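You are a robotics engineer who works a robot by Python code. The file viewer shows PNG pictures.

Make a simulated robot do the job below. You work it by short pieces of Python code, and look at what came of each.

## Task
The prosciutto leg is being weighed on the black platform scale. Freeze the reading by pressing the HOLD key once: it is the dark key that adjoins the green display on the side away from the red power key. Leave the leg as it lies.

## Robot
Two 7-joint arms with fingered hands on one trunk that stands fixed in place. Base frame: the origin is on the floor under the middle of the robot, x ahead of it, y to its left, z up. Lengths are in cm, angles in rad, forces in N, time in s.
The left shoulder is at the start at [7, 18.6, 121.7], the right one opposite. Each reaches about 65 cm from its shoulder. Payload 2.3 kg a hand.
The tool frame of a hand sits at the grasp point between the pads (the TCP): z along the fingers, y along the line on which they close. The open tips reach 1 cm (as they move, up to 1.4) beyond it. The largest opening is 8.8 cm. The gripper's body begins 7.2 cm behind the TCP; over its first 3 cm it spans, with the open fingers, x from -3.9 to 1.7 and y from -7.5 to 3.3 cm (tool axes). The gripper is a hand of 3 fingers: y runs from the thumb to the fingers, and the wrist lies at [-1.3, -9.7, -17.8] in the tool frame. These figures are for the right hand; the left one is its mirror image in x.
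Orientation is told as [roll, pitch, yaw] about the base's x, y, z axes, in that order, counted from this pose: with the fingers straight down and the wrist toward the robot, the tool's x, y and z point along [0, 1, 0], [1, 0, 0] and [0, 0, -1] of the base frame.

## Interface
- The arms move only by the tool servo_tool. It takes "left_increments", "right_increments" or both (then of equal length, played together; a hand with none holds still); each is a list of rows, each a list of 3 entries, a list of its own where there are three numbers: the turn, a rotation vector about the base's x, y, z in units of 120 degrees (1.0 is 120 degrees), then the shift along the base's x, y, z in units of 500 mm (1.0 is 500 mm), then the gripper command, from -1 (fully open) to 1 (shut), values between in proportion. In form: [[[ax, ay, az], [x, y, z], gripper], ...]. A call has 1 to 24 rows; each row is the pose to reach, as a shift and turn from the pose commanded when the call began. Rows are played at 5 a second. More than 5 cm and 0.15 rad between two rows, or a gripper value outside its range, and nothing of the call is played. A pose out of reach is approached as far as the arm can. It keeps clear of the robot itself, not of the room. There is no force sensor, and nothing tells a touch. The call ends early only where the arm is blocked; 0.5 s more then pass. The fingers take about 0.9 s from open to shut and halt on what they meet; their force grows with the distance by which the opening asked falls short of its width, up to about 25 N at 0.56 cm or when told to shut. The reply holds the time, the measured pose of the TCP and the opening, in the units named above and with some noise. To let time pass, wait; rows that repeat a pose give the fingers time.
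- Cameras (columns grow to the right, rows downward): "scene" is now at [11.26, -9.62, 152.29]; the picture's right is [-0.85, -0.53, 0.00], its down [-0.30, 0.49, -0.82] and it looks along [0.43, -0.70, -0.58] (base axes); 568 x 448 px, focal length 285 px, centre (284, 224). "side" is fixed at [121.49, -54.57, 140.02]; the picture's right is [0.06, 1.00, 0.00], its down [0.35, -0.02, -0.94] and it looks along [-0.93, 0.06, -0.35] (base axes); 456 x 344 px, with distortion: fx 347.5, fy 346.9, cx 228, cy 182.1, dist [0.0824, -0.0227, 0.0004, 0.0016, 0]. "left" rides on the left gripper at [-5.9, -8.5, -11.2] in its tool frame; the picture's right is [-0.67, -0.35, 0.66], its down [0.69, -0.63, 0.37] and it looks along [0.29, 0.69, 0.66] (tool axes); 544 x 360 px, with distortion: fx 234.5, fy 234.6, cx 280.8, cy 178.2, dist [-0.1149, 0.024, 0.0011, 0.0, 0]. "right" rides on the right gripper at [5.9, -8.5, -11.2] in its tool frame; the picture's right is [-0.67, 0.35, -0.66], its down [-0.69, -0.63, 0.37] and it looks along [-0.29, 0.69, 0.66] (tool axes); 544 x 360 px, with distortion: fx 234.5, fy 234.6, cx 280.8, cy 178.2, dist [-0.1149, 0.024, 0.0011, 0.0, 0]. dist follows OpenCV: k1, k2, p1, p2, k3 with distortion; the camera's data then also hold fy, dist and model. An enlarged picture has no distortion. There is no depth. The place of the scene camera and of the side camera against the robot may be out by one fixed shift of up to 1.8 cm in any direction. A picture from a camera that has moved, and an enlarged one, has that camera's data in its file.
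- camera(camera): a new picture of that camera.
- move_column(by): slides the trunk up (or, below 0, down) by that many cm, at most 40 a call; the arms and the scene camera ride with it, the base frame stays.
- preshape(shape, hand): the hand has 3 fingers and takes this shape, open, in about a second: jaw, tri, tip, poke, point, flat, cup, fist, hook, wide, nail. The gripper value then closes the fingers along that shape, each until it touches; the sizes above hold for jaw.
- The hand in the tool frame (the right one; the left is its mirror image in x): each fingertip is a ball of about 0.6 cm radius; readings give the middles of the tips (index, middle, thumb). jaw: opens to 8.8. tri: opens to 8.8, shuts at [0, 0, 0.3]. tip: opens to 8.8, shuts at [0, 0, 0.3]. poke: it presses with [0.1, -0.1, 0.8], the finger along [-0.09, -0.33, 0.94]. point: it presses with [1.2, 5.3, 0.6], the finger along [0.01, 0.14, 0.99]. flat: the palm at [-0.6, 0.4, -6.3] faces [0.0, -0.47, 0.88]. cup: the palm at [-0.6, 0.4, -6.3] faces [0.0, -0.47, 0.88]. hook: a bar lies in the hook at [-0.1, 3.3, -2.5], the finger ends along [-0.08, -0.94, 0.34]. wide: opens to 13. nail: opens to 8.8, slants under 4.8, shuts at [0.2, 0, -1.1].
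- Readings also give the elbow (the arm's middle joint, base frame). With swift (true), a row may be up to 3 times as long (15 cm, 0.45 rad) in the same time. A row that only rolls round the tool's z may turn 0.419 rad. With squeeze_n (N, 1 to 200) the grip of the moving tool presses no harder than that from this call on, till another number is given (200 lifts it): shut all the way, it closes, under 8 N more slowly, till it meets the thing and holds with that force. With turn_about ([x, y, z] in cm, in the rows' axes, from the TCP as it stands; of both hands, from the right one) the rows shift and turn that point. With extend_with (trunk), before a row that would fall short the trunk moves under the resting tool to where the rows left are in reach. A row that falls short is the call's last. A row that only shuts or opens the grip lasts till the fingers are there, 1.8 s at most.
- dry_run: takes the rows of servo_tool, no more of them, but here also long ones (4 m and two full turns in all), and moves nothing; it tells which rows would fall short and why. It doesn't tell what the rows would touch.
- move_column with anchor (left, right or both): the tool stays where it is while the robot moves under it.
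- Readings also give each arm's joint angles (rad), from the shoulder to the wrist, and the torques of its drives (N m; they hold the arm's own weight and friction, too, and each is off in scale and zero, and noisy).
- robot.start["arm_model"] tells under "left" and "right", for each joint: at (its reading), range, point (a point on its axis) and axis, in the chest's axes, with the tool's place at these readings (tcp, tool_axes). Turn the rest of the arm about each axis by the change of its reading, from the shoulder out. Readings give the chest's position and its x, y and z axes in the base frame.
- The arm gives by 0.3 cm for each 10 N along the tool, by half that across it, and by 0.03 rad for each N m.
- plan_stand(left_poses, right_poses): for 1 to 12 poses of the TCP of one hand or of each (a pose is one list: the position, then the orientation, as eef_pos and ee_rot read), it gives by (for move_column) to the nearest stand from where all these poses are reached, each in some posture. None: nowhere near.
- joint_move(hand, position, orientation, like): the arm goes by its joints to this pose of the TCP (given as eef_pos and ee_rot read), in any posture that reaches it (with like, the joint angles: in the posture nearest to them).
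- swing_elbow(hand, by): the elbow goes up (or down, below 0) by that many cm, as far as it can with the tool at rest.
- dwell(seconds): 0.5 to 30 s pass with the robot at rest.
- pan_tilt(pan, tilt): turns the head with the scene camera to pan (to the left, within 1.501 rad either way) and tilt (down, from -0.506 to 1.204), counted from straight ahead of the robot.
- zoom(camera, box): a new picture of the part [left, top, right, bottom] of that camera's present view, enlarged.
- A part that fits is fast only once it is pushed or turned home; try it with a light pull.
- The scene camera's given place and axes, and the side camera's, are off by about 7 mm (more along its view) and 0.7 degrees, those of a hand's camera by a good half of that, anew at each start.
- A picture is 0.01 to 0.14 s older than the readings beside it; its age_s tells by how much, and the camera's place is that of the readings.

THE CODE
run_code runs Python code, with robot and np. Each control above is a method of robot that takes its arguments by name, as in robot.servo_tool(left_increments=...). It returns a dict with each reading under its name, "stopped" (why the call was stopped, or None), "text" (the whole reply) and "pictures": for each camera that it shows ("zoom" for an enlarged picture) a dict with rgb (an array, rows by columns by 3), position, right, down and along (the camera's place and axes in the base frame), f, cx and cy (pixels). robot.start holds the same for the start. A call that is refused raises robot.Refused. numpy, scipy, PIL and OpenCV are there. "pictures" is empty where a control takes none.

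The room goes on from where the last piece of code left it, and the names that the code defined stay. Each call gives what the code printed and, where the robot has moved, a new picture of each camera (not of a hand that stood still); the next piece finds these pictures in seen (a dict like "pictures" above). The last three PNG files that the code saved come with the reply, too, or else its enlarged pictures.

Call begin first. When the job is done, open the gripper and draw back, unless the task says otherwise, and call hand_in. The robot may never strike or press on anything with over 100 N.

Request:
begin()

```text
The code runs in /workdir/runs/start0.
time: 0.0
left_eef_pos: [38.35, -2.94, 123.09]
left_ee_rot: [0.001, 0.003, 0.0]
left_gripper_width: 8.77
left_shape: jaw
left_fingertips: [[-0.56, 4.94, 0.14], [0.97, 4.98, 0.27], [0.09, -4.98, 0.09]]
left_joint angles: [2.513, 0.094, 1.316, 1.529, 1.88, 1.367, -1.775]
left_joint torques: [5.78, 1.95, 1.97, -1.44, -0.34, -0.21, 0.04]
left_elbow: [20.98, 18.47, 139.75]
right_eef_pos: [26.49, -36.97, 117.43]
right_ee_rot: [0.003, 0.001, 0.0]
right_gripper_width: 8.77
right_shape: jaw
right_fingertips: [[0.48, 4.9, 0.17], [-0.85, 5.02, 0.27], [-0.07, -4.95, 0.12]]
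right_joint angles: [2.875, -0.089, -1.318, 2.122, -2.084, 1.112, 1.316]
right_joint torques: [1.72, -1.69, -0.75, -1.46, 0.41, 0.11, 0.04]
right_elbow: [13.49, -18.81, 143.5]
trunk travel left (down, up): [-77.5, 6.5]
chest position: [0.43, -0.35, 121.77]
chest axes: [[1.0, 0.0002, -0.0033], [-0.0002, 1.0, 0.002], [0.0033, -0.002, 1.0]]
head pan, tilt: [-1.018, 0.611]
at 0 s; pictures: scene, right, left, side
```

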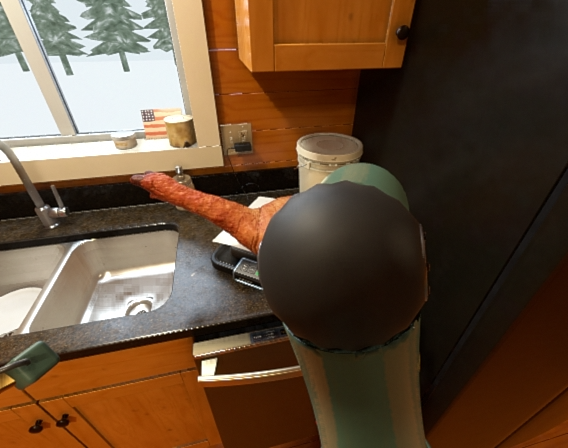

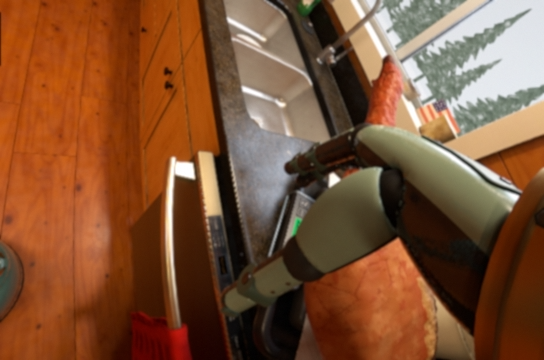

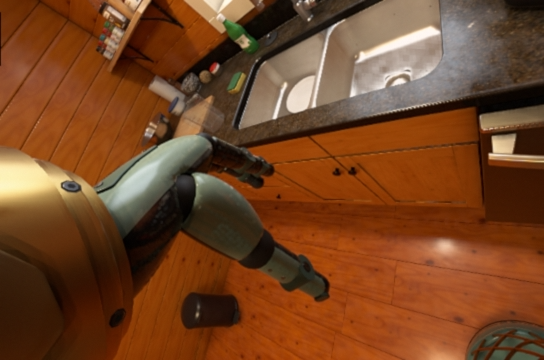

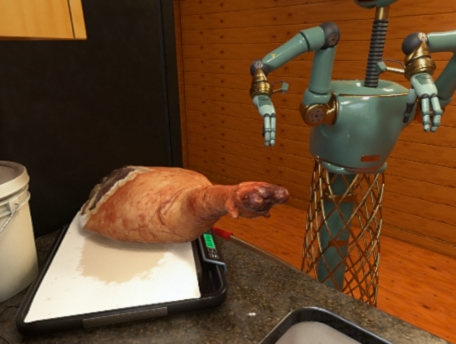

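```python
print(robot.start.keys())
r=robot.zoom(camera="side", box=[170,200,260,290]); print(r['text'])
r=robot.zoom(camera="scene", box=[200,220,300,310]); print(r['text'])
r=robot.zoom(camera="right", box=[240,170,350,280]); print(r['text'])
print(robot.start['arm_model'])
for k,v in robot.start['pictures'].items():
    print(k,{a:b for a,b in v.items() if a!='rgb'})
```

```text
dict_keys(['stopped', 'text', 'time', 'left_eef_pos', 'left_ee_rot', 'left_gripper_width', 'left_shape', 'left_fingertips', 'left_joint angles', 'left_joint torques', 'left_elbow', 'right_eef_pos', 'right_ee_rot', 'right_gripper_width', 'right_shape', 'right_fingertips', 'right_joint angles', 'right_joint torques', 'right_elbow', 'trunk travel left (down, up)', 'chest position', 'chest axes', 'head pan, tilt', 'pictures', 'arm_model'])
3.88 times; it has an f, cx and cy of its own
4.98 times; it has an f, cx and cy of its own
3.16 times; it has an f, cx and cy of its own
{'left': {'at': [2.51397, 0.09338, 1.31598, 1.52873, 1.88042, 1.36624, -1.77535], 'range': [[-1.15192, 2.96706], [-0.40143, 2.56563], [-2.56563, 2.56563], [0.03491, 2.51327], [-2.86234, 2.86234], [-2.00713, 2.00713], [-3.00197, 3.00197]], 'point': [[6.6, 13.47, -0.03], [6.6, 18.84, -0.04], [10.59, 19.49, 5.5], [20.51, 18.79, 18.27], [23.73, 12.62, 19.87], [27.77, -1.15, 19.33], [31.1, -1.16, 14.95]], 'axis': [[0.0, -1.0, 0.002], [-0.8113, 0.0012, 0.5846], [-0.5821, -0.0949, -0.8076], [0.7714, 0.2498, -0.5853], [-0.2816, 0.9588, 0.0381], [0.7786, 0.2051, 0.5931], [-0.6064, 0.0022, 0.7952]], 'slides': [False, False, False, False, False, False, False], 'tcp': [37.56, -2.47, 1.6], 'tool_axes': [[-0.0002, 1.0, -0.0029], [1.0, 0.0002, 0.0057], [0.0057, -0.0029, -1.0]]}, 'right': {'at': [2.87438, -0.08954, -1.31703, 2.1218, -2.08375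, 1.11212, 1.31668], 'range': [[-1.15192, 2.96706], [-0.40143, 2.56563], [-2.56563, 2.56563], [0.03491, 2.51327], [-2.86234, 2.86234], [-2.00713, 2.00713], [-3.00197, 3.00197]], 'point': [[6.6, -12.98, 0.02], [6.6, -18.35, 0.03], [8.38, -17.72, 6.63], [13.15, -18.48, 22.07], [14.59, -25.34, 20.7], [15.88, -37.82, 13.71], [19.21, -37.83, 9.34]], 'axis': [[0.0, -1.0, 0.002], [0.9654, -0.0005, -0.2609], [0.2599, 0.0914, 0.9613], [0.9286, 0.2494, -0.2747], [0.0896, -0.8692, -0.4863], [0.7694, -0.2496, 0.5879], [0.6067, -0.0022, -0.7949]], 'slides': [False, False, False, False, False, False, False], 'tcp': [25.67, -36.6, -4.01], 'tool_axes': [[-0.0001, 1.0, -0.0029], [1.0, 0.0002, 0.0061], [0.0061, -0.0029, -1.0]]}}
scene {'position': array([ 11.26,  -9.62, 152.29]), 'right': array([-0.8508, -0.5255,  0.0018]), 'down': array([-0.3042,  0.4898, -0.817 ]), 'along': array([ 0.4285, -0.6957, -0.5766]), 'f': 284.9, 'cx': 284.0, 'cy': 224.0, 'age_s': 0.021}
right {'position': array([ 17.91, -31.27, 128.62]), 'right': array([ 0.3491, -0.6712,  0.6539]), 'down': array([-0.6306, -0.6844, -0.3659]), 'along': array([ 0.6931, -0.2847, -0.6622]), 'f': 234.5, 'cx': 280.8, 'cy': 178.2, 'fy': 234.6, 'dist': array([-0.1149,  0.024 ,  0.0011,  0.    ,  0.    ]), 'model': 'radial', 'age_s': 0.019}
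left {'position': array([ 29.81,  -8.81, 134.5 ]), 'right': array([-0.3494, -0.6696, -0.6555]), 'down': array([-0.6309,  0.6853, -0.3639]), 'along': array([ 0.6928,  0.2864, -0.6618]), 'f': 234.5, 'cx': 280.8, 'cy': 178.2, 'fy': 234.6, 'dist': array([-0.1149,  0.024 ,  0.0011,  0.    ,  0.    ]), 'model': 'radial', 'age_s': 0.015}
side {'position': array([121.49, -54.57, 140.02]), 'right': array([0.0641, 0.9979, 0.    ]), 'down': array([ 0.3532, -0.0227, -0.9353]), 'along': array([-0.9333,  0.0599, -0.354 ]), 'f': 347.5, 'cx': 228.0, 'cy': 182.1, 'fy': 346.9, 'dist': array([ 0.0824, -0.0227,  0.0004,  0.0016,  0.    ]), 'model': 'radial', 'age_s': 0.095}
at 0 s; pictures: 002_zoom.png, 003_zoom.png, 004_zoom.png
```

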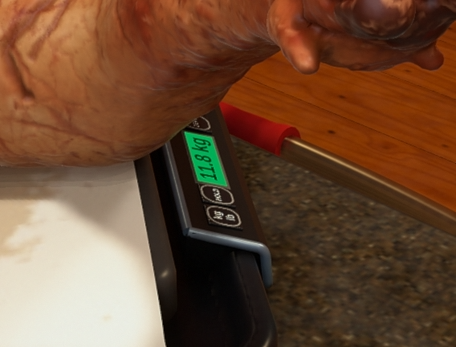

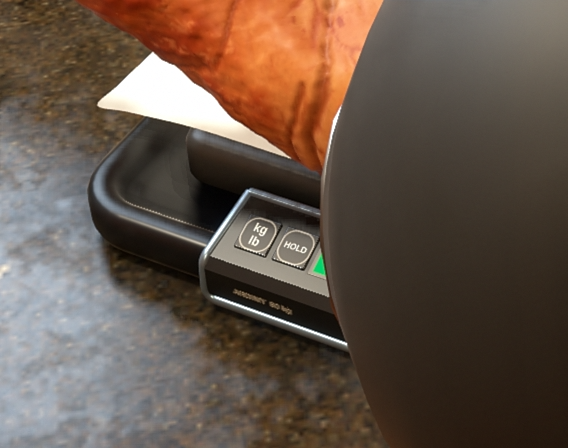

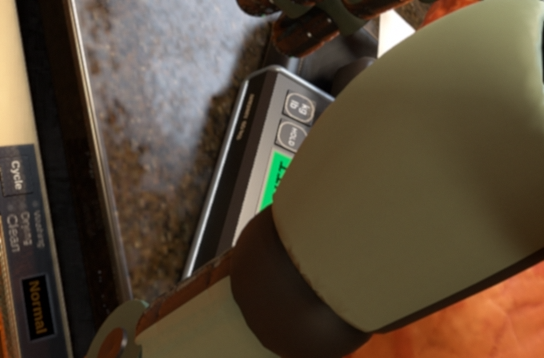

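```python
from PIL import Image
import cv2
def Z(cam,box):
    r=robot.zoom(camera=cam, box=box); return r['pictures']['zoom']
def ray(p,u,v):
    if 'dist' in p and p.get('dist') is not None:
        K=np.array([[p['f'],0,p['cx']],[0,p.get('fy',p['f']),p['cy']],[0,0,1]])
        x,y=cv2.undistortPoints(np.array([[[u,v]]],float),K,np.array(p['dist'],float))[0,0]
    else:
        x=(u-p['cx'])/p['f']; y=(v-p['cy'])/p.get('fy',p['f'])
    d=np.array(p['along'])+x*np.array(p['right'])+y*np.array(p['down'])
    return np.array(p['position'],float), d/np.linalg.norm(d)
def tri(rays):
    A=np.zeros((3,3));b=np.zeros(3)
    for o,d in rays:
        M=np.eye(3)-np.outer(d,d);A+=M;b+=M@o
    X=np.linalg.solve(A,b)
    return X,[round(float(np.linalg.norm(np.cross(X-o,d))),2) for o,d in rays]
def proj(p,X):
    d=np.array(X)-p['position']
    c=np.array([d@p['right'],d@p['down'],d@p['along']])
    if 'dist' in p and p.get('dist') is not None:
        K=np.array([[p['f'],0,p['cx']],[0,p.get('fy',p['f']),p['cy']],[0,0,1]])
        return cv2.projectPoints(c[None,:],np.zeros(3),np.zeros(3),K,np.array(p['dist'],float))[0][0,0]
    return np.array([p['cx']+p['f']*c[0]/c[2],p['cy']+p.get('fy',p['f'])*c[1]/c[2]])
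zs=Z("side",[170,200,260,290]); zc=Z("scene",[200,220,300,310]); zr=Z("right",[240,170,350,280])
for z in (zs,zc,zr): print({a:b for a,b in z.items() if a!='rgb'})
H=[ray(zs,216,195),ray(zc,295,247),ray(zr,291,136)]
KG=[ray(zs,224,216),ray(zc,257,236),ray(zr,299,106)]
for R in (H,KG):
    print(tri(R)); print(tri(R[:2]),tri(R[1:]),tri(R[::2]))
```

```text
{'position': array([121.49, -54.57, 140.02]), 'right': array([0.0641, 0.9979, 0.    ]), 'down': array([ 0.3532, -0.0227, -0.9353]), 'along': array([-0.9333,  0.0599, -0.354 ]), 'f': 1349.7, 'cx': 278.2, 'cy': -69.6, 'age_s': 0.095}
{'position': array([ 11.26,  -9.62, 152.29]), 'right': array([-0.8508, -0.5255,  0.0018]), 'down': array([-0.3042,  0.4898, -0.817 ]), 'along': array([ 0.4285, -0.6957, -0.5766]), 'f': 1417.9, 'cx': 453.2, 'cy': 19.9, 'age_s': 0.021}
{'position': array([ 17.91, -31.27, 128.62]), 'right': array([ 0.3491, -0.6712,  0.6539]), 'down': array([-0.6306, -0.6844, -0.3659]), 'along': array([ 0.6931, -0.2847, -0.6622]), 'f': 742.0, 'cx': 225.0, 'cy': 26.3, 'age_s': 0.019}
(array([ 49.46418813, -53.91649112,  95.55342782]), [0.2, 0.47, 0.3])
(array([ 49.34261273, -54.05309645,  95.51206945]), [0.32, 0.32]) (array([ 47.6700283 , -52.39007082,  97.7821113 ]), [0.21, 0.21]) (array([ 49.67599456, -53.74893509,  95.48906747]), [0.04, 0.04])
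(array([ 51.89208127, -53.50386119,  95.61220597]), [0.22, 0.48, 0.3])
(array([ 51.72145623, -53.62651759,  95.510286  ]), [0.32, 0.32]) (array([ 49.90341423, -51.94979222,  97.91918586]), [0.15, 0.15]) (array([ 52.17922922, -53.35078122,  95.59235355]), [0.01, 0.01])
at 0 s; pictures: 005_zoom.png, 006_zoom.png, 007_zoom.png
```

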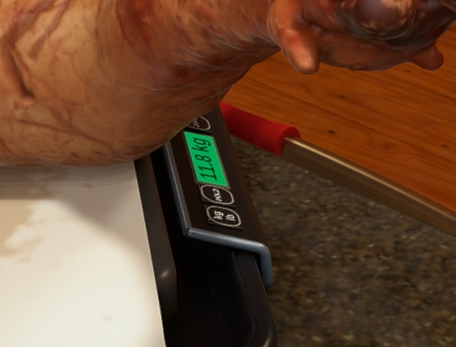

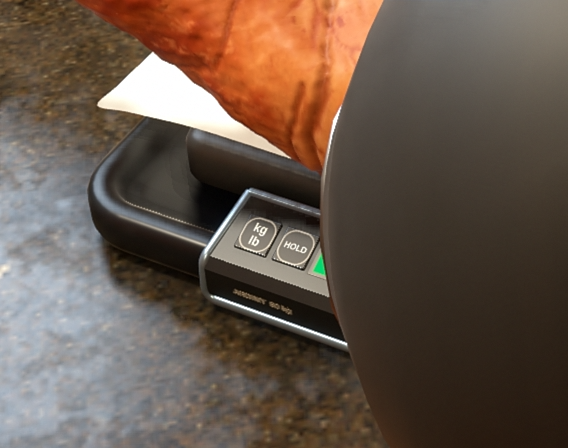

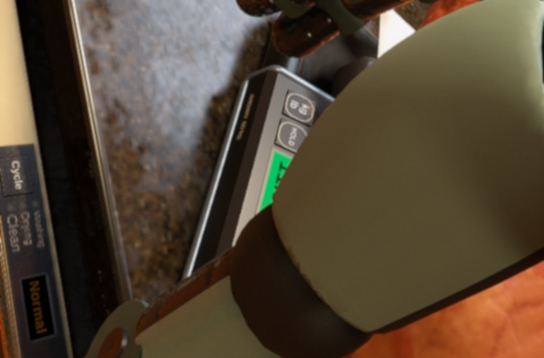

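```python
P=robot.start['pictures']
print('hoof',tri([ray(P['side'],288,195),ray(P['scene'],131,180),ray(P['right'],388,57)]))
def atz(p,u,v,z):
    o,d=ray(p,u,v); return o+d*(z-o[2])/d[2]
for uv in [(0,358),(190,335),(270,315)]: print('edge',atz(P['scene'],*uv,91))
z1=Z("side",[60,130,310,330])
r=robot.swing_elbow(hand="right",by=-10); print(r['text'])
```

```text
hoof (array([ 76.24711611, -43.1071174 , 121.1008698 ]), [0.39, 0.55, 0.69])
edge [83.4289547  -5.89466132 91.        ]
edge [ 51.6881345  -32.30743779  91.        ]
edge [ 38.56265631 -47.18728078  91.        ]
time: 1.4
left_eef_pos: [38.46, -2.98, 123.06]
left_ee_rot: [0.001, 0.003, 0.0]
left_gripper_width: 8.77
left_shape: jaw
left_fingertips: [[-0.56, 4.94, 0.14], [0.97, 4.98, 0.27], [0.09, -4.98, 0.09]]
left_joint angles: [2.517, 0.094, 1.318, 1.531, 1.881, 1.368, -1.775]
left_joint torques: [6.35, 2.44, 2.29, -1.44, -0.31, -0.22, 0.05]
left_elbow: [20.58, 18.08, 140.0]
right_eef_pos: [26.5, -37.1, 117.43]
right_ee_rot: [0.001, 0.003, 0.001]
right_gripper_width: 8.77
right_shape: jaw
right_fingertips: [[0.48, 4.9, 0.17], [-0.85, 5.02, 0.27], [-0.07, -4.95, 0.12]]
right_joint angles: [2.115, -0.061, -1.897, 2.122, -1.651, 1.895, 1.082]
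right_joint torques: [3.16, -0.53, -1.76, -0.67, 0.24, 0.18, -0.01]
right_elbow: [26.3, -19.26, 133.82]
trunk travel left (down, up): [-77.5, 6.5]
chest position: [0.67, -0.29, 121.73]
chest axes: [[1.0, 0.0, -0.0047], [0.0, 1.0, 0.0024], [0.0047, -0.0024, 1.0]]
head pan, tilt: [-1.018, 0.611]
at 1 s; pictures: scene, side, 008_zoom.png
```

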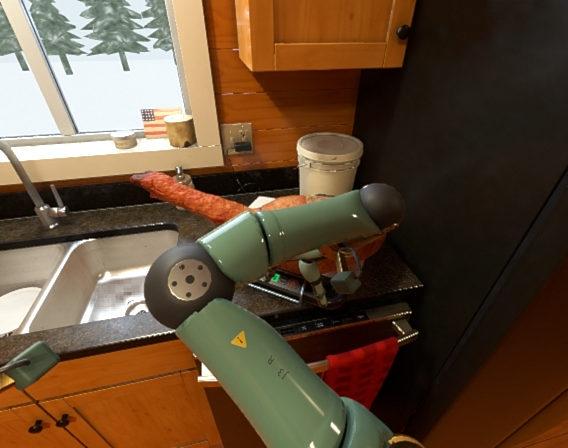

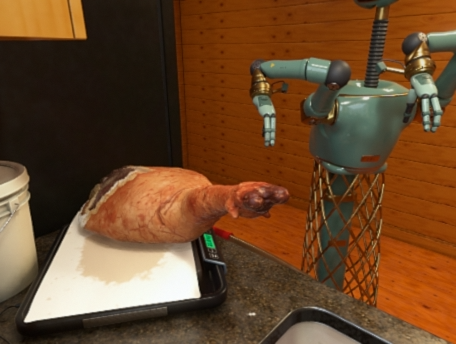

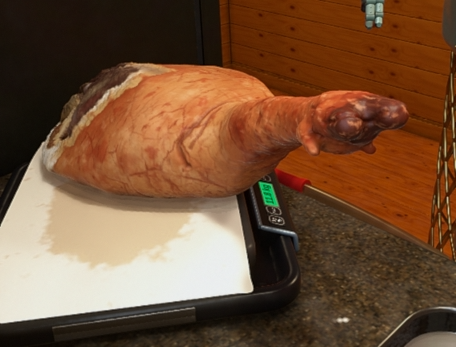

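```python
def dirh(p,a,b,z=94):
    A=atz(p,*a,z);B=atz(p,*b,z);d=B-A;return A,B,d/np.linalg.norm(d)
print(dirh(zc,(215,297),(348,345)))
print(dirh(zr,(245,80),(183,275)))
print(dirh(zs,(186,232),(166,148)))
zs2=Z("side",[190,222,240,272]); zr2=Z("right",[275,180,335,240])
def save(p,name,s=2,box=None):
    im=Image.fromarray(np.asarray(p['rgb']).astype(np.uint8))
    if box: im=im.crop(box)
    im=im.resize((im.width*s,im.height*s),Image.LANCZOS); im.save(name)
save(zs2,'a.png');save(zr2,'b.png');save(zc,'c.png',5,(180,170,360,350))
print(zs2['rgb'].shape,zr2['rgb'].shape)
```

```text
(array([ 51.77670561, -50.11429447,  94.        ]), array([ 43.44499632, -51.15294026,  94.        ]), array([-0.99231913, -0.12370428,  0.        ]))
(array([ 51.79826163, -49.44647231,  94.        ]), array([ 37.37049643, -51.32543092,  94.        ]), array([-0.99162616, -0.12914159,  0.        ]))
(array([ 51.2948147 , -55.66046248,  94.        ]), array([ 41.10972591, -57.0054916 ,  94.        ]), array([-0.99139267, -0.13092198,  0.        ]))
(347, 456, 3) (358, 544, 3)
at 1 s; pictures: a.png, b.png, c.png
```

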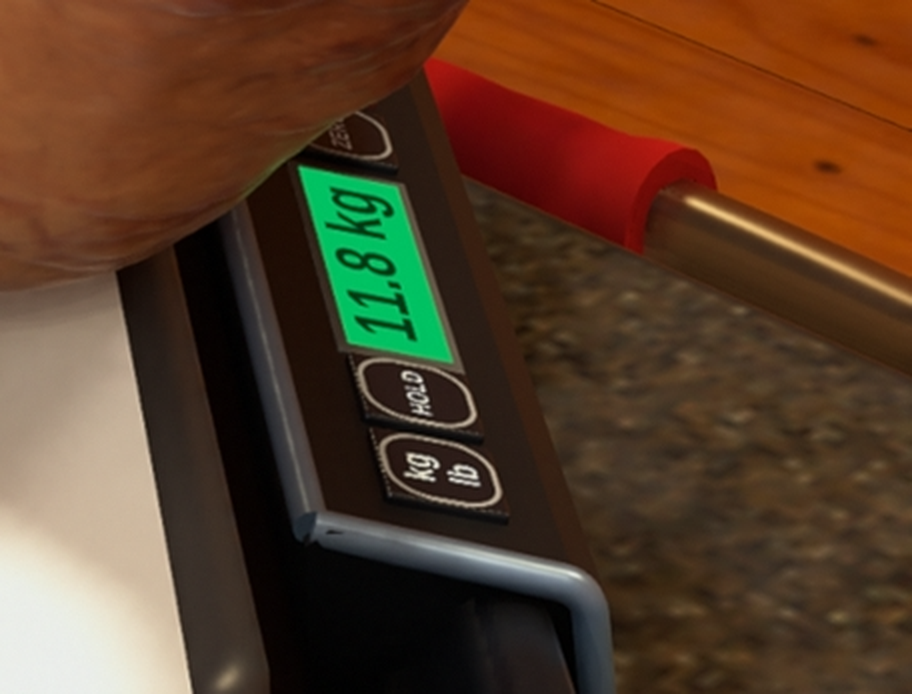

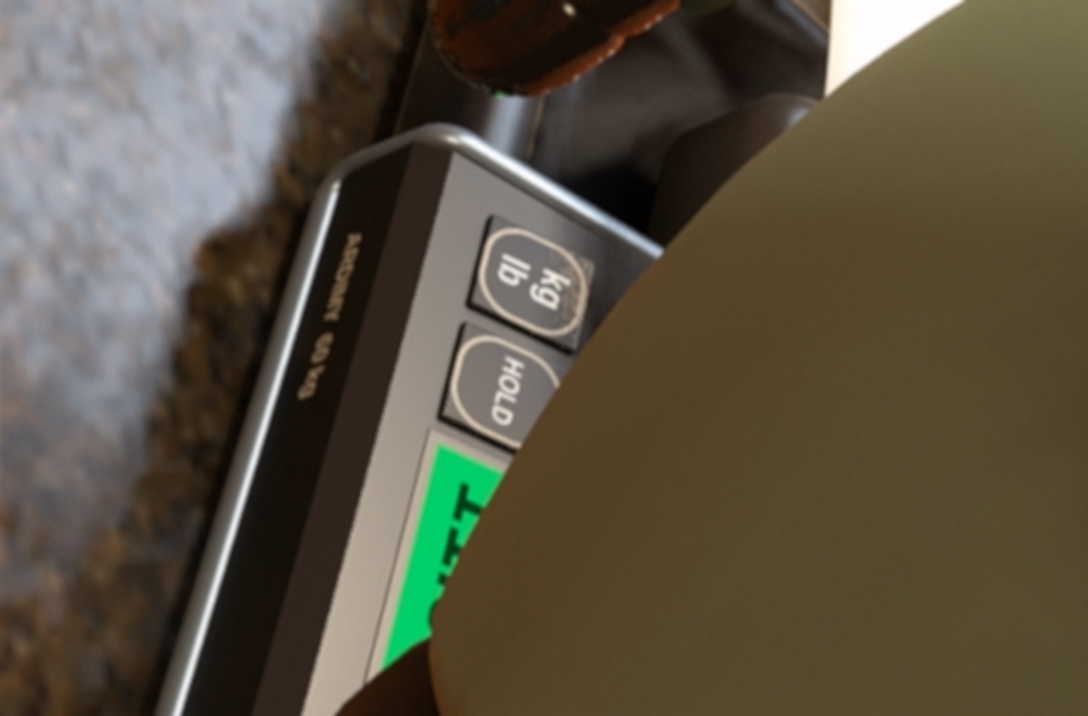

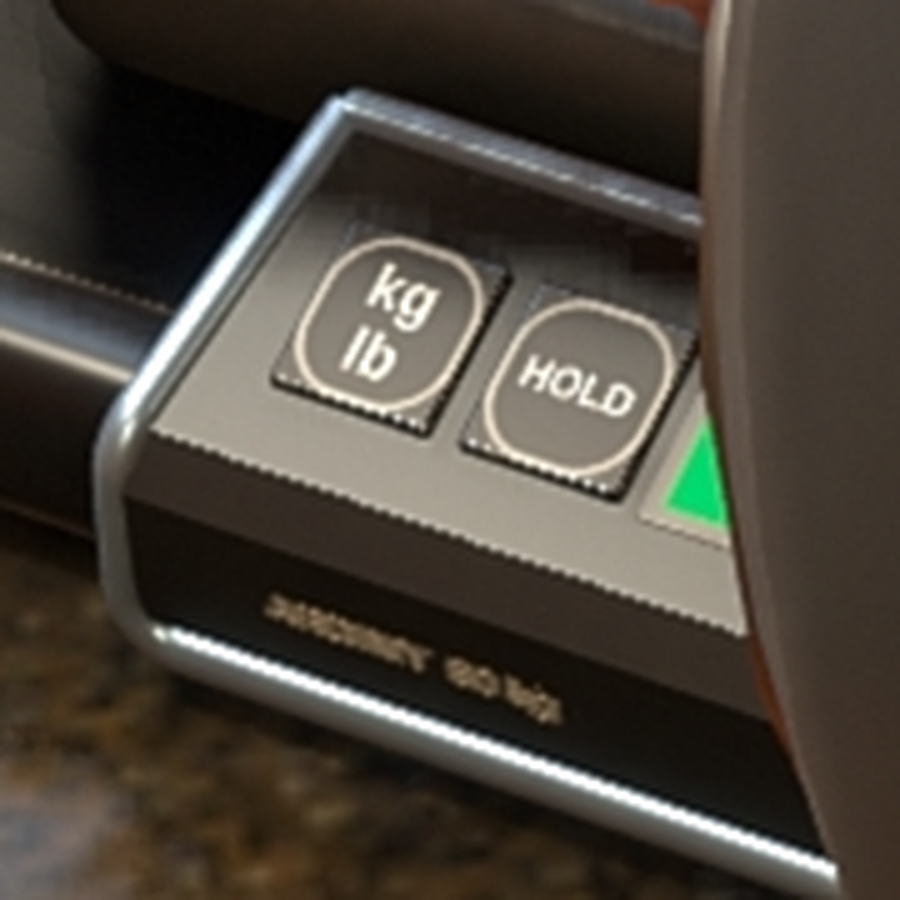

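```python
def c_(u,v): return ray(zc,180+u/5,170+v/5)
def s_(u,v): return ray(zs2,u/2,v/2)
def r_(u,v): return ray(zr2,u/2,v/2)
C={'BL':[s_(508,516),r_(492,216),c_(274,378)],'TL':[s_(388,497),r_(595,260),c_(352,220)],'TR':[s_(371,427),r_(575,348),c_(505,263)],'BR':[s_(490,444),r_(472,303),c_(427,428)],'H':[s_(420,394),r_(507,391),c_(577,387)]}
Q={}
for k,v in C.items():
    Q[k]=tri(v[:2])[0]; print(k,tri(v),tri(v[:2]))
up=(Q['TL']+Q['TR']-Q['BL']-Q['BR'])/2; print(up,np.linalg.norm(up),np.degrees(np.arcsin(up[2]/np.linalg.norm(up))))
# leg outline
S=robot.start['pictures']
for z in (100,104,108,112,116):
    print(z,[np.round(atz(zc,*uv,z),1) for uv in [(100,15),(200,90),(260,135),(320,172)]])
```

```text
BL (array([ 52.77676192, -52.46513569,  95.27238826]), [0.25, 0.34, 0.53]) (array([ 53.11331053, -52.30007576,  95.26415863]), [0.01, 0.01])
TL (array([ 53.16001253, -54.45349221,  95.98680297]), [0.28, 0.34, 0.52]) (array([ 53.52628015, -54.30013957,  95.99854582]), [0.04, 0.04])
TR (array([ 51.11956277, -54.72043074,  96.03867772]), [0.29, 0.29, 0.51]) (array([ 51.43126211, -54.55616628,  96.01604936]), [0.04, 0.04])
BR (array([ 50.71928503, -52.70516788,  95.35414568]), [0.26, 0.29, 0.49]) (array([ 51.02384092, -52.54968092,  95.33766661]), [0.03, 0.03])
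H (array([ 49.48677867, -53.89095372,  95.63529229]), [0.31, 0.27, 0.5]) (array([ 49.79112742, -53.73521483,  95.61597352]), [0.07, 0.07])
[ 0.41019541 -2.00327459  0.70638497] 2.163411443154037 19.05734925442775
100 [array([ 69.7, -61.2, 100. ]), array([ 59.2, -58.5, 100. ]), array([ 53.5, -57.1, 100. ]), array([ 48.7, -56.4, 100. ])]
104 [array([ 65.2, -57.3, 104. ]), array([ 55.5, -54.8, 104. ]), array([ 50.3, -53.5, 104. ]), array([ 45.8, -52.8, 104. ])]
108 [array([ 60.7, -53.3, 108. ]), array([ 51.8, -51.1, 108. ]), array([ 47.1, -49.9, 108. ]), array([ 43. , -49.2, 108. ])]
112 [array([ 56.3, -49.4, 112. ]), array([ 48.2, -47.3, 112. ]), array([ 43.8, -46.2, 112. ]), array([ 40.1, -45.6, 112. ])]
116 [array([ 51.8, -45.4, 116. ]), array([ 44.5, -43.6, 116. ]), array([ 40.6, -42.6, 116. ]), array([ 37.2, -42.1, 116. ])]
at 1 s; pictures: none, as the robot has not moved
```

```python
from scipy.spatial.transform import Rotation as Rot
R0=np.array([[0,1,0],[1,0,0],[0,0,-1]],float).T
def Rof(rpy): return Rot.from_euler('xyz',rpy).as_matrix()@R0
def rpyof(R): return Rot.from_matrix(R@R0.T).as_euler('xyz')
def brief(r):
    for k in ['stopped','time','right_eef_pos','right_ee_rot','right_gripper_width','right_shape','right_fingertips','right_joint angles','right_joint torques','right_elbow','chest position']: print(k,r.get(k))
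r=robot.preshape(shape="point",hand="right"); brief(r)
a=Z("side",[235,70,305,160]); a2=robot.camera(camera="right")['pictures']['right']
r=robot.preshape(shape="poke",hand="right"); brief(r)
b=Z("side",[235,70,305,160]); b2=robot.camera(camera="right")['pictures']['right']
Image.fromarray(np.hstack([a['rgb'],b['rgb']])).save('a.png')
Image.fromarray(np.hstack([a2['rgb'],b2['rgb']])).save('b.png')
last=r
```

```text
stopped None
time 3.0
right_eef_pos [26.39, -36.96, 117.51]
right_ee_rot [0.003, 0.003, 0.0]
right_gripper_width 0.03
right_shape point
right_fingertips [[1.09, 5.12, 0.18], [-0.76, -0.62, -4.56], [1.58, 2.8, -2.26]]
right_joint angles [2.119, -0.061, -1.894, 2.122, -1.653, 1.892, 1.084]
right_joint torques [2.91, -0.99, -2.02, -0.78, 0.33, 0.15, 0.04]
right_elbow [26.15, -19.4, 134.44]
chest position [0.45, -0.39, 121.66]
stopped None
time 4.6
right_eef_pos [26.38, -36.95, 117.51]
right_ee_rot [0.003, 0.003, 0.0]
right_gripper_width 0.03
right_shape poke
right_fingertips [[0.06, 0.33, 0.32], [-0.82, -0.34, -3.4], [0.91, 0.13, -3.28]]
right_joint angles [2.119, -0.061, -1.894, 2.122, -1.653, 1.892, 1.084]
right_joint torques [2.83, -0.84, -1.93, -0.97, 0.35, 0.1, 0.05]
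right_elbow [26.15, -19.4, 134.44]
chest position [0.44, -0.39, 121.66]
at 5 s; pictures: scene, right, side, a.png, b.png
```

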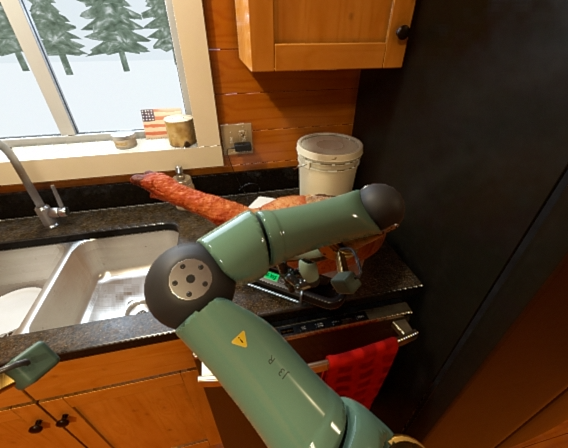

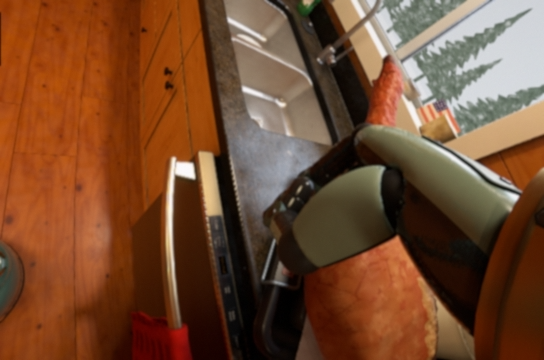

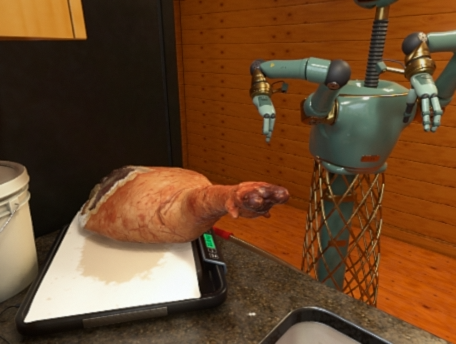

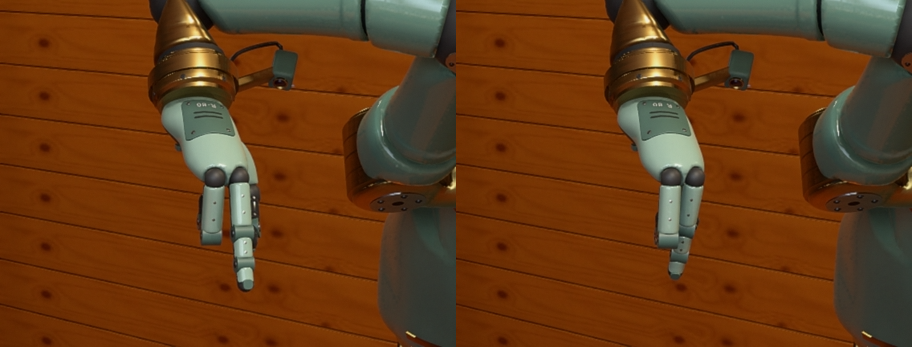

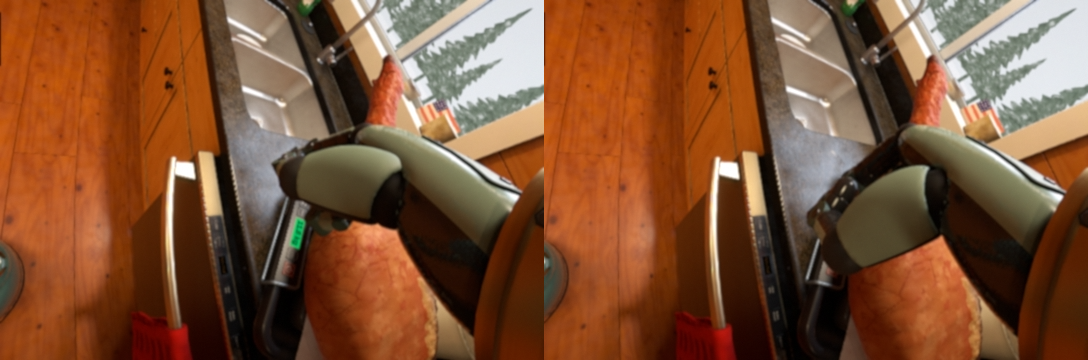

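```python
def rows_to(p0,R0_,wps,g=1.0,step=3.0,astep=0.12):
    rows=[];pc=np.array(p0,float);Rc=R0_
    for p,R in wps:
        p=np.array(p,float)
        rv=Rot.from_matrix(R@Rc.T).as_rotvec()
        n=int(max(1,np.ceil(np.linalg.norm(p-pc)/step),np.ceil(np.linalg.norm(rv)/astep)))
        for i in range(1,n+1):
            pi=pc+(p-pc)*i/n; Ri=Rot.from_rotvec(rv*i/n).as_matrix()@Rc
            rows.append([list(map(float,Rot.from_matrix(Ri@R0_.T).as_rotvec()/np.radians(120))),list(map(float,(pi-p0)/50)),g])
        pc=p;Rc=R
    return rows
K=np.array([49.7,-53.8,95.6])
p0=np.array(last['right_eef_pos']);Rc=Rof(last['right_ee_rot'])
for yaw in (-50,-65,-80):
  for pit in (-35,-45):
    R=Rof([0,np.radians(pit),np.radians(yaw)])
    tip=np.array([0.1,-0.1,0.8])
    pk=K-R@tip
    hd=np.array([np.cos(np.radians(yaw)),np.sin(np.radians(yaw)),0])
    ps=pk-hd*16+[0,0,12]
    rows=rows_to(p0,Rc,[(ps,R),(pk,R)],step=5,astep=0.15)
    r=robot.dry_run(right_increments=rows)
    print(yaw,pit,np.round(ps,1),len(rows),r['text'])
```

```text
-50 -35 [ 39.1 -41.3 108.3] 12 right hand would fall short: row 8 (row 8: the arm would meet the other arm; short by 1.7 cm and 0.122 rad; another posture of the arm reaches the last pose; with extend_with the robot looks for a place from which the rows are in reach)
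right fingertips at the last pose, as now bent (base frame): [[49.7, -53.8, 96.2], [47.3, -52.4, 98.9], [48.8, -51.6, 99.0]]
-50 -45 [ 39.  -41.2 108.2] 12 right hand would fall short: row 5, 6 (row 5: joint 4 at its end (1 is at the shoulder); short by 1.1 cm and 0.087 rad; another posture of the arm reaches the last pose; with extend_with the robot looks for a place from which the rows are in reach)
right fingertips at the last pose, as now bent (base frame): [[49.6, -53.7, 96.2], [47.0, -52.0, 98.4], [48.5, -51.2, 98.6]]
-65 -35 [ 42.7 -39.  108.3] 13 right hand would fall short: row 6, 8, 9, 10, 11, 12, 13 (row 6: the arm would meet the robot's body; short by 1.9 cm and 0.122 rad; another posture of the arm reaches the last pose; with extend_with the robot looks for a place from which the rows are in reach)
right fingertips at the last pose, as now bent (base frame): [[49.7, -53.8, 96.2], [47.7, -51.8, 98.9], [49.4, -51.5, 99.0]]
-65 -45 [ 42.6 -38.9 108.2] 14 right hand would fall short: row 6, 8, 9, 10, 11, 12, 13, 14 (row 6: the arm would meet the robot's body; short by 1.5 cm and 0.105 rad; another posture of the arm reaches the last pose; with extend_with the robot looks for a place from which the rows are in reach)
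right fingertips at the last pose, as now bent (base frame): [[49.6, -53.7, 96.2], [47.5, -51.3, 98.4], [49.2, -50.9, 98.6]]
-80 -35 [ 46.8 -37.7 108.3] 15 right hand would fall short: row 6, 7, 8, 9, 10, 11, 12, 13, 14, 15 (row 6: the arm would meet the robot's body; short by 1.6 cm and 0.105 rad; the last pose is in reach with the trunk moved by -5.0 cm; with extend_with the robot looks for a place from which the rows are in reach)
right fingertips at the last pose, as now bent (base frame): [[49.6, -53.8, 96.2], [48.3, -51.4, 98.9], [50.1, -51.5, 99.0]]
-80 -45 [ 46.7 -37.6 108.2] 15 right hand would fall short: row 5, 7, 8, 9, 10, 11, 12, 13, 14, 15 (row 5: the arm would meet the robot's body; short by 0.4 cm and 0.035 rad; the last pose is in reach with the trunk moved by -5.0 cm; with extend_with the robot looks for a place from which the rows are in reach)
right fingertips at the last pose, as now bent (base frame): [[49.6, -53.7, 96.2], [48.2, -50.9, 98.4], [50.0, -50.9, 98.6]]
at 5 s; pictures: scene, side
```

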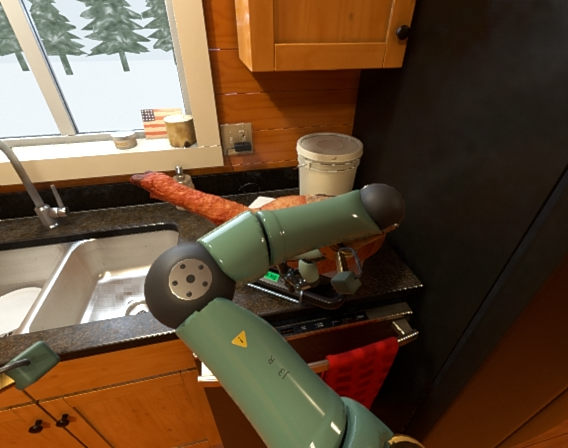

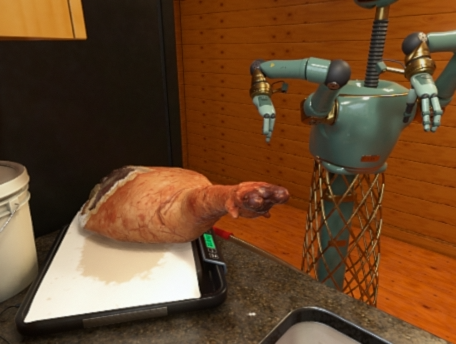

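```python
from scipy.optimize import least_squares
AM=robot.start['arm_model']
def fk(q,hand='right',chest=None,cax=None):
    m=AM[hand]; T=np.eye(4); pts=[]
    for i in range(7):
        a=np.array(m['axis'][i]);a=a/np.linalg.norm(a);p=np.array(m['point'][i])
        pts.append(T[:3,:3]@p+T[:3,3])
        Ri=Rot.from_rotvec(a*(q[i]-m['at'][i])).as_matrix()
        Ti=np.eye(4);Ti[:3,:3]=Ri;Ti[:3,3]=p-Ri@p;T=T@Ti
    p=T[:3,:3]@np.array(m['tcp'])+T[:3,3];R=T[:3,:3]@np.array(m['tool_axes']).T
    c=np.array(last['chest position'] if chest is None else chest);A=np.array(last['chest axes'] if cax is None else cax).T
    return c+A@p,A@R,np.array([c+A@x for x in pts])
p,R,pts=fk(last['right_joint angles']);print(p,rpyof(R),pts.round(1))
def ik(p,R,q0,hand='right',chest=None,w=0.02):
    rg=np.array(AM[hand]['range'])
    def f(q):
        a,b,_=fk(q,hand,chest)
        return np.r_[a-p,20*Rot.from_matrix(b@R.T).as_rotvec(),w*(q-q0)]
    s=least_squares(f,np.clip(q0,rg[:,0]+.01,rg[:,1]-.01),bounds=(rg[:,0],rg[:,1]))
    return s.x,np.linalg.norm(s.fun[:6])
rng=np.random.default_rng(0)
rg=np.array(AM['right']['range'])
for yaw,pit in [(-55,-40),(-70,-40)]:
    R=Rof([0,np.radians(pit),np.radians(yaw)]);pk=K-R@tip
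    print(yaw,pit)
    for i in range(14):
        q,e=ik(pk,R,rng.uniform(rg[:,0],rg[:,1]))
        if e<0.1: 
            pts=fk(q)[2];print(q.round(2),pts[3].round(0),pts[5].round(0))
```

```text
[ 25.99579312 -36.99593299 117.50234414] [-0.00031029 -0.00113462 -0.0008649 ] [[  7.  -13.4 121.6]
 [  7.  -18.7 121.6]
 [ 12.9 -18.3 125.2]
 [ 26.3 -19.5 134.2]
 [ 24.1 -26.2 135.5]
 [ 16.3 -38.3 135.3]
 [ 19.6 -38.3 130.9]]
-55 -40
[ 0.57  0.85  2.57  1.02 -0.45  0.85 -1.5 ] [ 17. -35. 109.] [ 38. -39. 104.]
[ 1.61  0.62  0.05  1.02  0.48  0.83 -0.33] [ 26. -32. 120.] [ 38. -39. 104.]
[ 1.28  0.97  1.12  1.02  0.03  0.95 -0.9 ] [ 21. -36. 116.] [ 38. -39. 104.]
[ 0.67  0.92  2.31  1.02 -0.35  0.89 -1.37] [ 18. -36. 111.] [ 38. -39. 104.]
[ 1.31  0.1  -1.05  1.02 -2.2  -0.38 -2.62] [ 29. -23. 115.] [ 38. -39. 104.]
[ 1.44  0.2  -0.75  1.02 -2.28 -0.53 -2.88] [ 29. -25. 117.] [ 38. -39. 104.]
[ 0.78  0.09 -2.06  1.02 -0.82  0.19 -2.95] [ 24. -23. 106.] [ 38. -39. 104.]
[ 1.54  0.81  0.47  1.02 -2.86 -0.91  2.55] [ 23. -35. 119.] [ 38. -39. 104.]
[ 1.59  0.47 -0.22  1.02 -2.52 -0.75  3.  ] [ 27. -30. 120.] [ 38. -39. 104.]
-70 -40
[ 1.46  0.51  0.18  0.71  0.98  0.9  -0.71] [ 27. -30. 117.] [ 42. -36. 104.]
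[ 0.9   0.72  2.12  0.71  2.86 -1.09  1.82] [ 22. -32. 111.] [ 42. -36. 104.]
[ 0.81  0.21 -2.45  0.71 -1.66  0.62 -1.74] [ 24. -25. 108.] [ 42. -36. 104.]
[ 1.06  0.08 -1.66  0.71  0.3  -0.38  1.81] [ 27. -23. 111.] [ 42. -36. 104.]
[ 1.47  0.49  0.12  0.71  1.02  0.89 -0.7 ] [ 27. -29. 117.] [ 42. -36. 104.]
[ 0.89  0.71  2.16  0.71 -0.31  1.09 -1.34] [ 22. -32. 111.] [ 42. -36. 104.]
[ 1.18  0.75  1.35  0.71  0.18  1.11 -1.08] [ 24. -33. 114.] [ 42. -36. 104.]
[ 1.23  0.74  1.19  0.71 -2.86 -1.09  2.11] [ 24. -33. 115.] [ 42. -36. 104.]
[ 1.41  0.25 -0.55  0.71 -1.5  -0.63  2.53] [ 28. -26. 116.] [ 42. -36. 104.]
[ 1.16  0.76  1.4   0.71  0.15  1.11 -1.09] [ 24. -33. 114.] [ 42. -36. 104.]
[ 1.08  0.76  1.6   0.71  0.04  1.11 -1.16] [ 23. -33. 113.] [ 42. -36. 104.]
[ 1.07  0.08 -1.65  0.71 -2.86  0.38 -1.32] [ 27. -23. 111.] [ 42. -36. 104.]
at 5 s; pictures: none, as the robot has not moved
```

```python
sc=seen['scene']
E=atz(sc,422,284,91);print('counter end',E, atz(sc,392,243,91))
nrm=np.array([0.74,0.67,0])
for uv in [(568,180),(500,285),(568,262),(470,365)]:
    o,d=ray(sc,*uv);t=((E-o)@nrm)/(d@nrm);print(uv,(o+t*d).round(0))
q0=np.array(last['right_joint angles'])
for ps,yaw,pit in [((40,-34,112),-55,-40),((42,-28,115),-40,-40),((45,-25,115),-30,-30)]:
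    R=Rof([0,np.radians(pit),np.radians(yaw)])
    q,e=ik(np.array(ps),R,np.array([1.0,0.9,1.2,1.6,0,0.9,-0.9]));print(ps,q.round(2),e)
    for s in np.linspace(0,1,9):
        p,Rr,pts=fk(q0+(q-q0)*s);print('  ',p.round(0),pts[3].round(0),pts[5].round(0))
```

```text
counter end [  7.39023015 -79.02910927  91.        ] [ 19.62168967 -93.41554425  91.        ]
(568, 180) [ -5. -66. 133.]
(500, 285) [ -5. -66. 110.]
(568, 262) [ -9. -61. 122.]
(470, 365) [ -7. -63.  87.]
(40, -34, 112) [ 2.18  0.96  0.75  2.35  0.55  2.01 -0.93] 0.00011357623958803799
   [ 26. -37. 118.] [ 26. -20. 134.] [ 16. -38. 135.]
   [ 31. -37. 113.] [ 26. -23. 134.] [ 17. -41. 128.]
   [ 35. -36. 111.] [ 26. -25. 133.] [ 18. -41. 120.]
   [ 39. -35. 110.] [ 26. -28. 132.] [ 19. -38. 114.]
   [ 41. -35. 110.] [ 25. -30. 131.] [ 21. -34. 110.]
   [ 43. -35. 110.] [ 24. -32. 130.] [ 23. -29. 109.]
   [ 43. -35. 111.] [ 23. -33. 129.] [ 26. -24. 110.]
   [ 42. -35. 111.] [ 21. -35. 129.] [ 27. -21. 114.]
   [ 40. -34. 112.] [ 20. -37. 128.] [ 28. -19. 119.]
(42, -28, 115) [ 1.95  1.    1.19  2.43  0.44  2.01 -1.25] 0.00010900134352505058
   [ 26. -37. 118.] [ 26. -20. 134.] [ 16. -38. 135.]
   [ 31. -35. 112.] [ 27. -23. 133.] [ 18. -41. 126.]
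   [ 35. -33. 108.] [ 27. -25. 131.] [ 19. -40. 118.]
   [ 39. -30. 106.] [ 26. -28. 130.] [ 20. -35. 111.]
   [ 42. -28. 106.] [ 26. -30. 129.] [ 21. -30. 108.]
   [ 43. -28. 108.] [ 25. -32. 128.] [ 23. -24. 108.]
   [ 44. -28. 109.] [ 24. -33. 127.] [ 25. -19. 111.]
   [ 43. -28. 112.] [ 22. -35. 126.] [ 27. -17. 116.]
   [ 42. -28. 115.] [ 21. -37. 126.] [ 27. -17. 122.]
(45, -25, 115) [ 1.78  1.01  1.54  2.27  0.58  1.79 -1.52] 4.227462980995261e-05
   [ 26. -37. 118.] [ 26. -20. 134.] [ 16. -38. 135.]
   [ 31. -35. 110.] [ 27. -23. 132.] [ 18. -41. 125.]
   [ 36. -32. 106.] [ 27. -25. 130.] [ 20. -39. 116.]
   [ 40. -29. 103.] [ 27. -28. 128.] [ 21. -34. 109.]
   [ 43. -26. 103.] [ 27. -30. 127.] [ 23. -28. 106.]
   [ 45. -25. 105.] [ 26. -31. 126.] [ 26. -21. 107.]
   [ 46. -25. 107.] [ 25. -33. 125.] [ 28. -17. 111.]
   [ 46. -25. 110.] [ 23. -35. 125.] [ 30. -16. 118.]
   [ 45. -25. 115.] [ 21. -37. 124.] [ 29. -17. 126.]
at 5 s; pictures: none, as the robot has not moved
```

```python
pl=np.array(last['left_eef_pos']);Rl=Rof(last['left_ee_rot'])
rows=rows_to(pl,Rl,[(pl+[2,14,0],Rl)],g=-1.0)
print(robot.dry_run(left_increments=rows)['text'])
r=robot.servo_tool(left_increments=rows);print(r['stopped'],r['left_eef_pos']);last=r
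q0=np.array(last['right_joint angles'])
ps=np.array([42,-35,106.]);rp=[0,np.radians(-35),np.radians(-50)]
q,e=ik(ps,Rof(rp),np.array([1.0,0.9,1.4,1.6,0,0.9,-0.9]));print(q.round(2),e)
for s in np.linspace(0,1,9):
    p,Rr,pts=fk(q0+(q-q0)*s);print('  ',p.round(0),pts[3].round(0),pts[5].round(0))
```

```text
every row is in reach
left fingertips at the last pose, as now bent (base frame): [[45.1, 10.7, 122.9], [45.2, 12.1, 122.8], [35.2, 11.2, 123.0]]
None [40.11, 11.29, 123.06]
[ 1.32  1.2   1.53  2.23  0.14  1.85 -1.3 ] 3.4836599568645407e-05
   [ 26. -37. 117.] [ 26. -19. 134.] [ 16. -38. 135.]
   [ 29. -35. 109.] [ 27. -23. 131.] [ 18. -41. 125.]
   [ 32. -31. 102.] [ 28. -26. 128.] [ 19. -40. 114.]
   [ 35. -27.  98.] [ 27. -29. 125.] [ 18. -35. 107.]
   [ 38. -25.  97.] [ 26. -31. 122.] [ 19. -29. 103.]
   [ 41. -25.  98.] [ 25. -33. 120.] [ 21. -23. 102.]
   [ 42. -27. 100.] [ 23. -35. 119.] [ 24. -20. 105.]
   [ 43. -31. 102.] [ 20. -37. 119.] [ 27. -20. 109.]
   [ 42. -35. 106.] [ 17. -39. 119.] [ 29. -22. 115.]
at 7 s; pictures: scene, left, side
```

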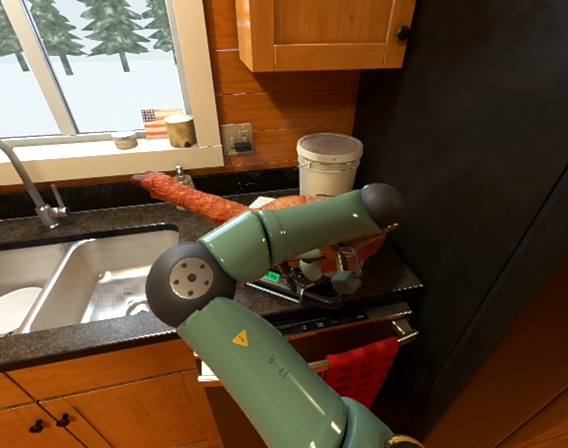

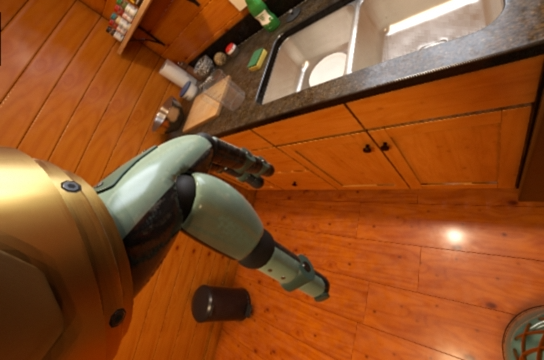

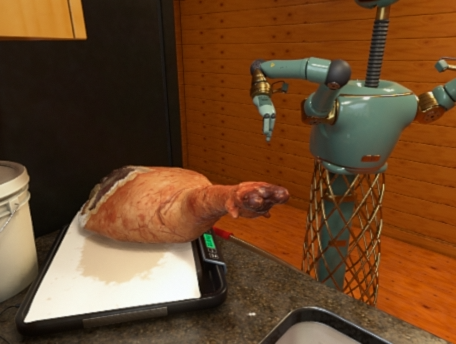

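```python
try:
    r=robot.joint_move(hand="right",position=list(map(float,ps)),orientation=list(map(float,rp)),like=list(map(float,q)));brief(r);last=r
except robot.Refused as ex: print('refused',ex)
```

```text
stopped None
time 11.6
right_eef_pos [42.13, -35.11, 105.97]
right_ee_rot [0.004, -0.611, -0.874]
right_gripper_width 0.03
right_shape poke
right_fingertips [[0.16, 0.13, 0.19], [-0.83, -0.32, -3.95], [0.49, -0.11, -3.36]]
right_joint angles [1.395, 1.19, 1.433, 2.244, 0.152, 1.864, -1.253]
right_joint torques [3.3, 0.06, 2.17, 0.4, -0.68, 0.18, 0.1]
right_elbow [17.41, -39.32, 119.52]
chest position [0.54, -0.15, 121.95]
at 12 s; pictures: scene, right, side
```

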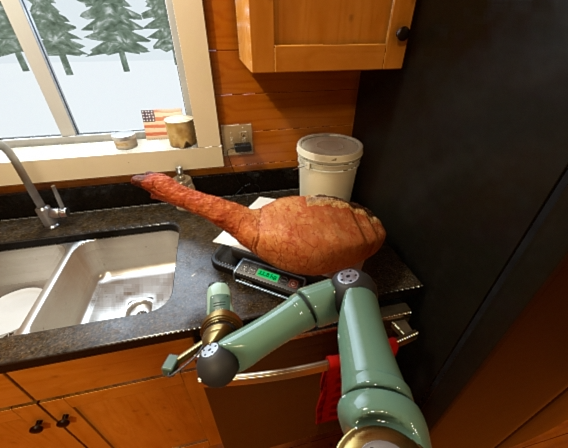

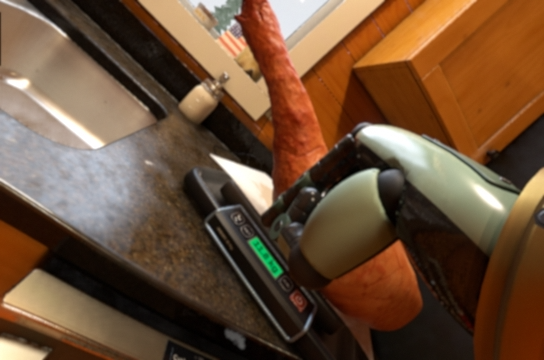

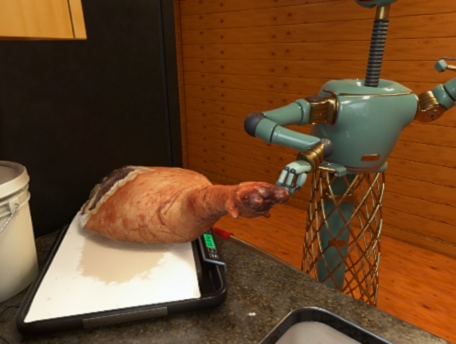

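```python
V1=dict(seen)
zc3=Z("scene",[215,240,315,310]); zr3=Z("right",[205,195,325,325]); zc4=Z("scene",[120,150,400,310])
save(zc3,'a.png');save(zr3,'b.png');save(zc4,'c.png')
```

```text
at 12 s; pictures: a.png, b.png, c.png
```

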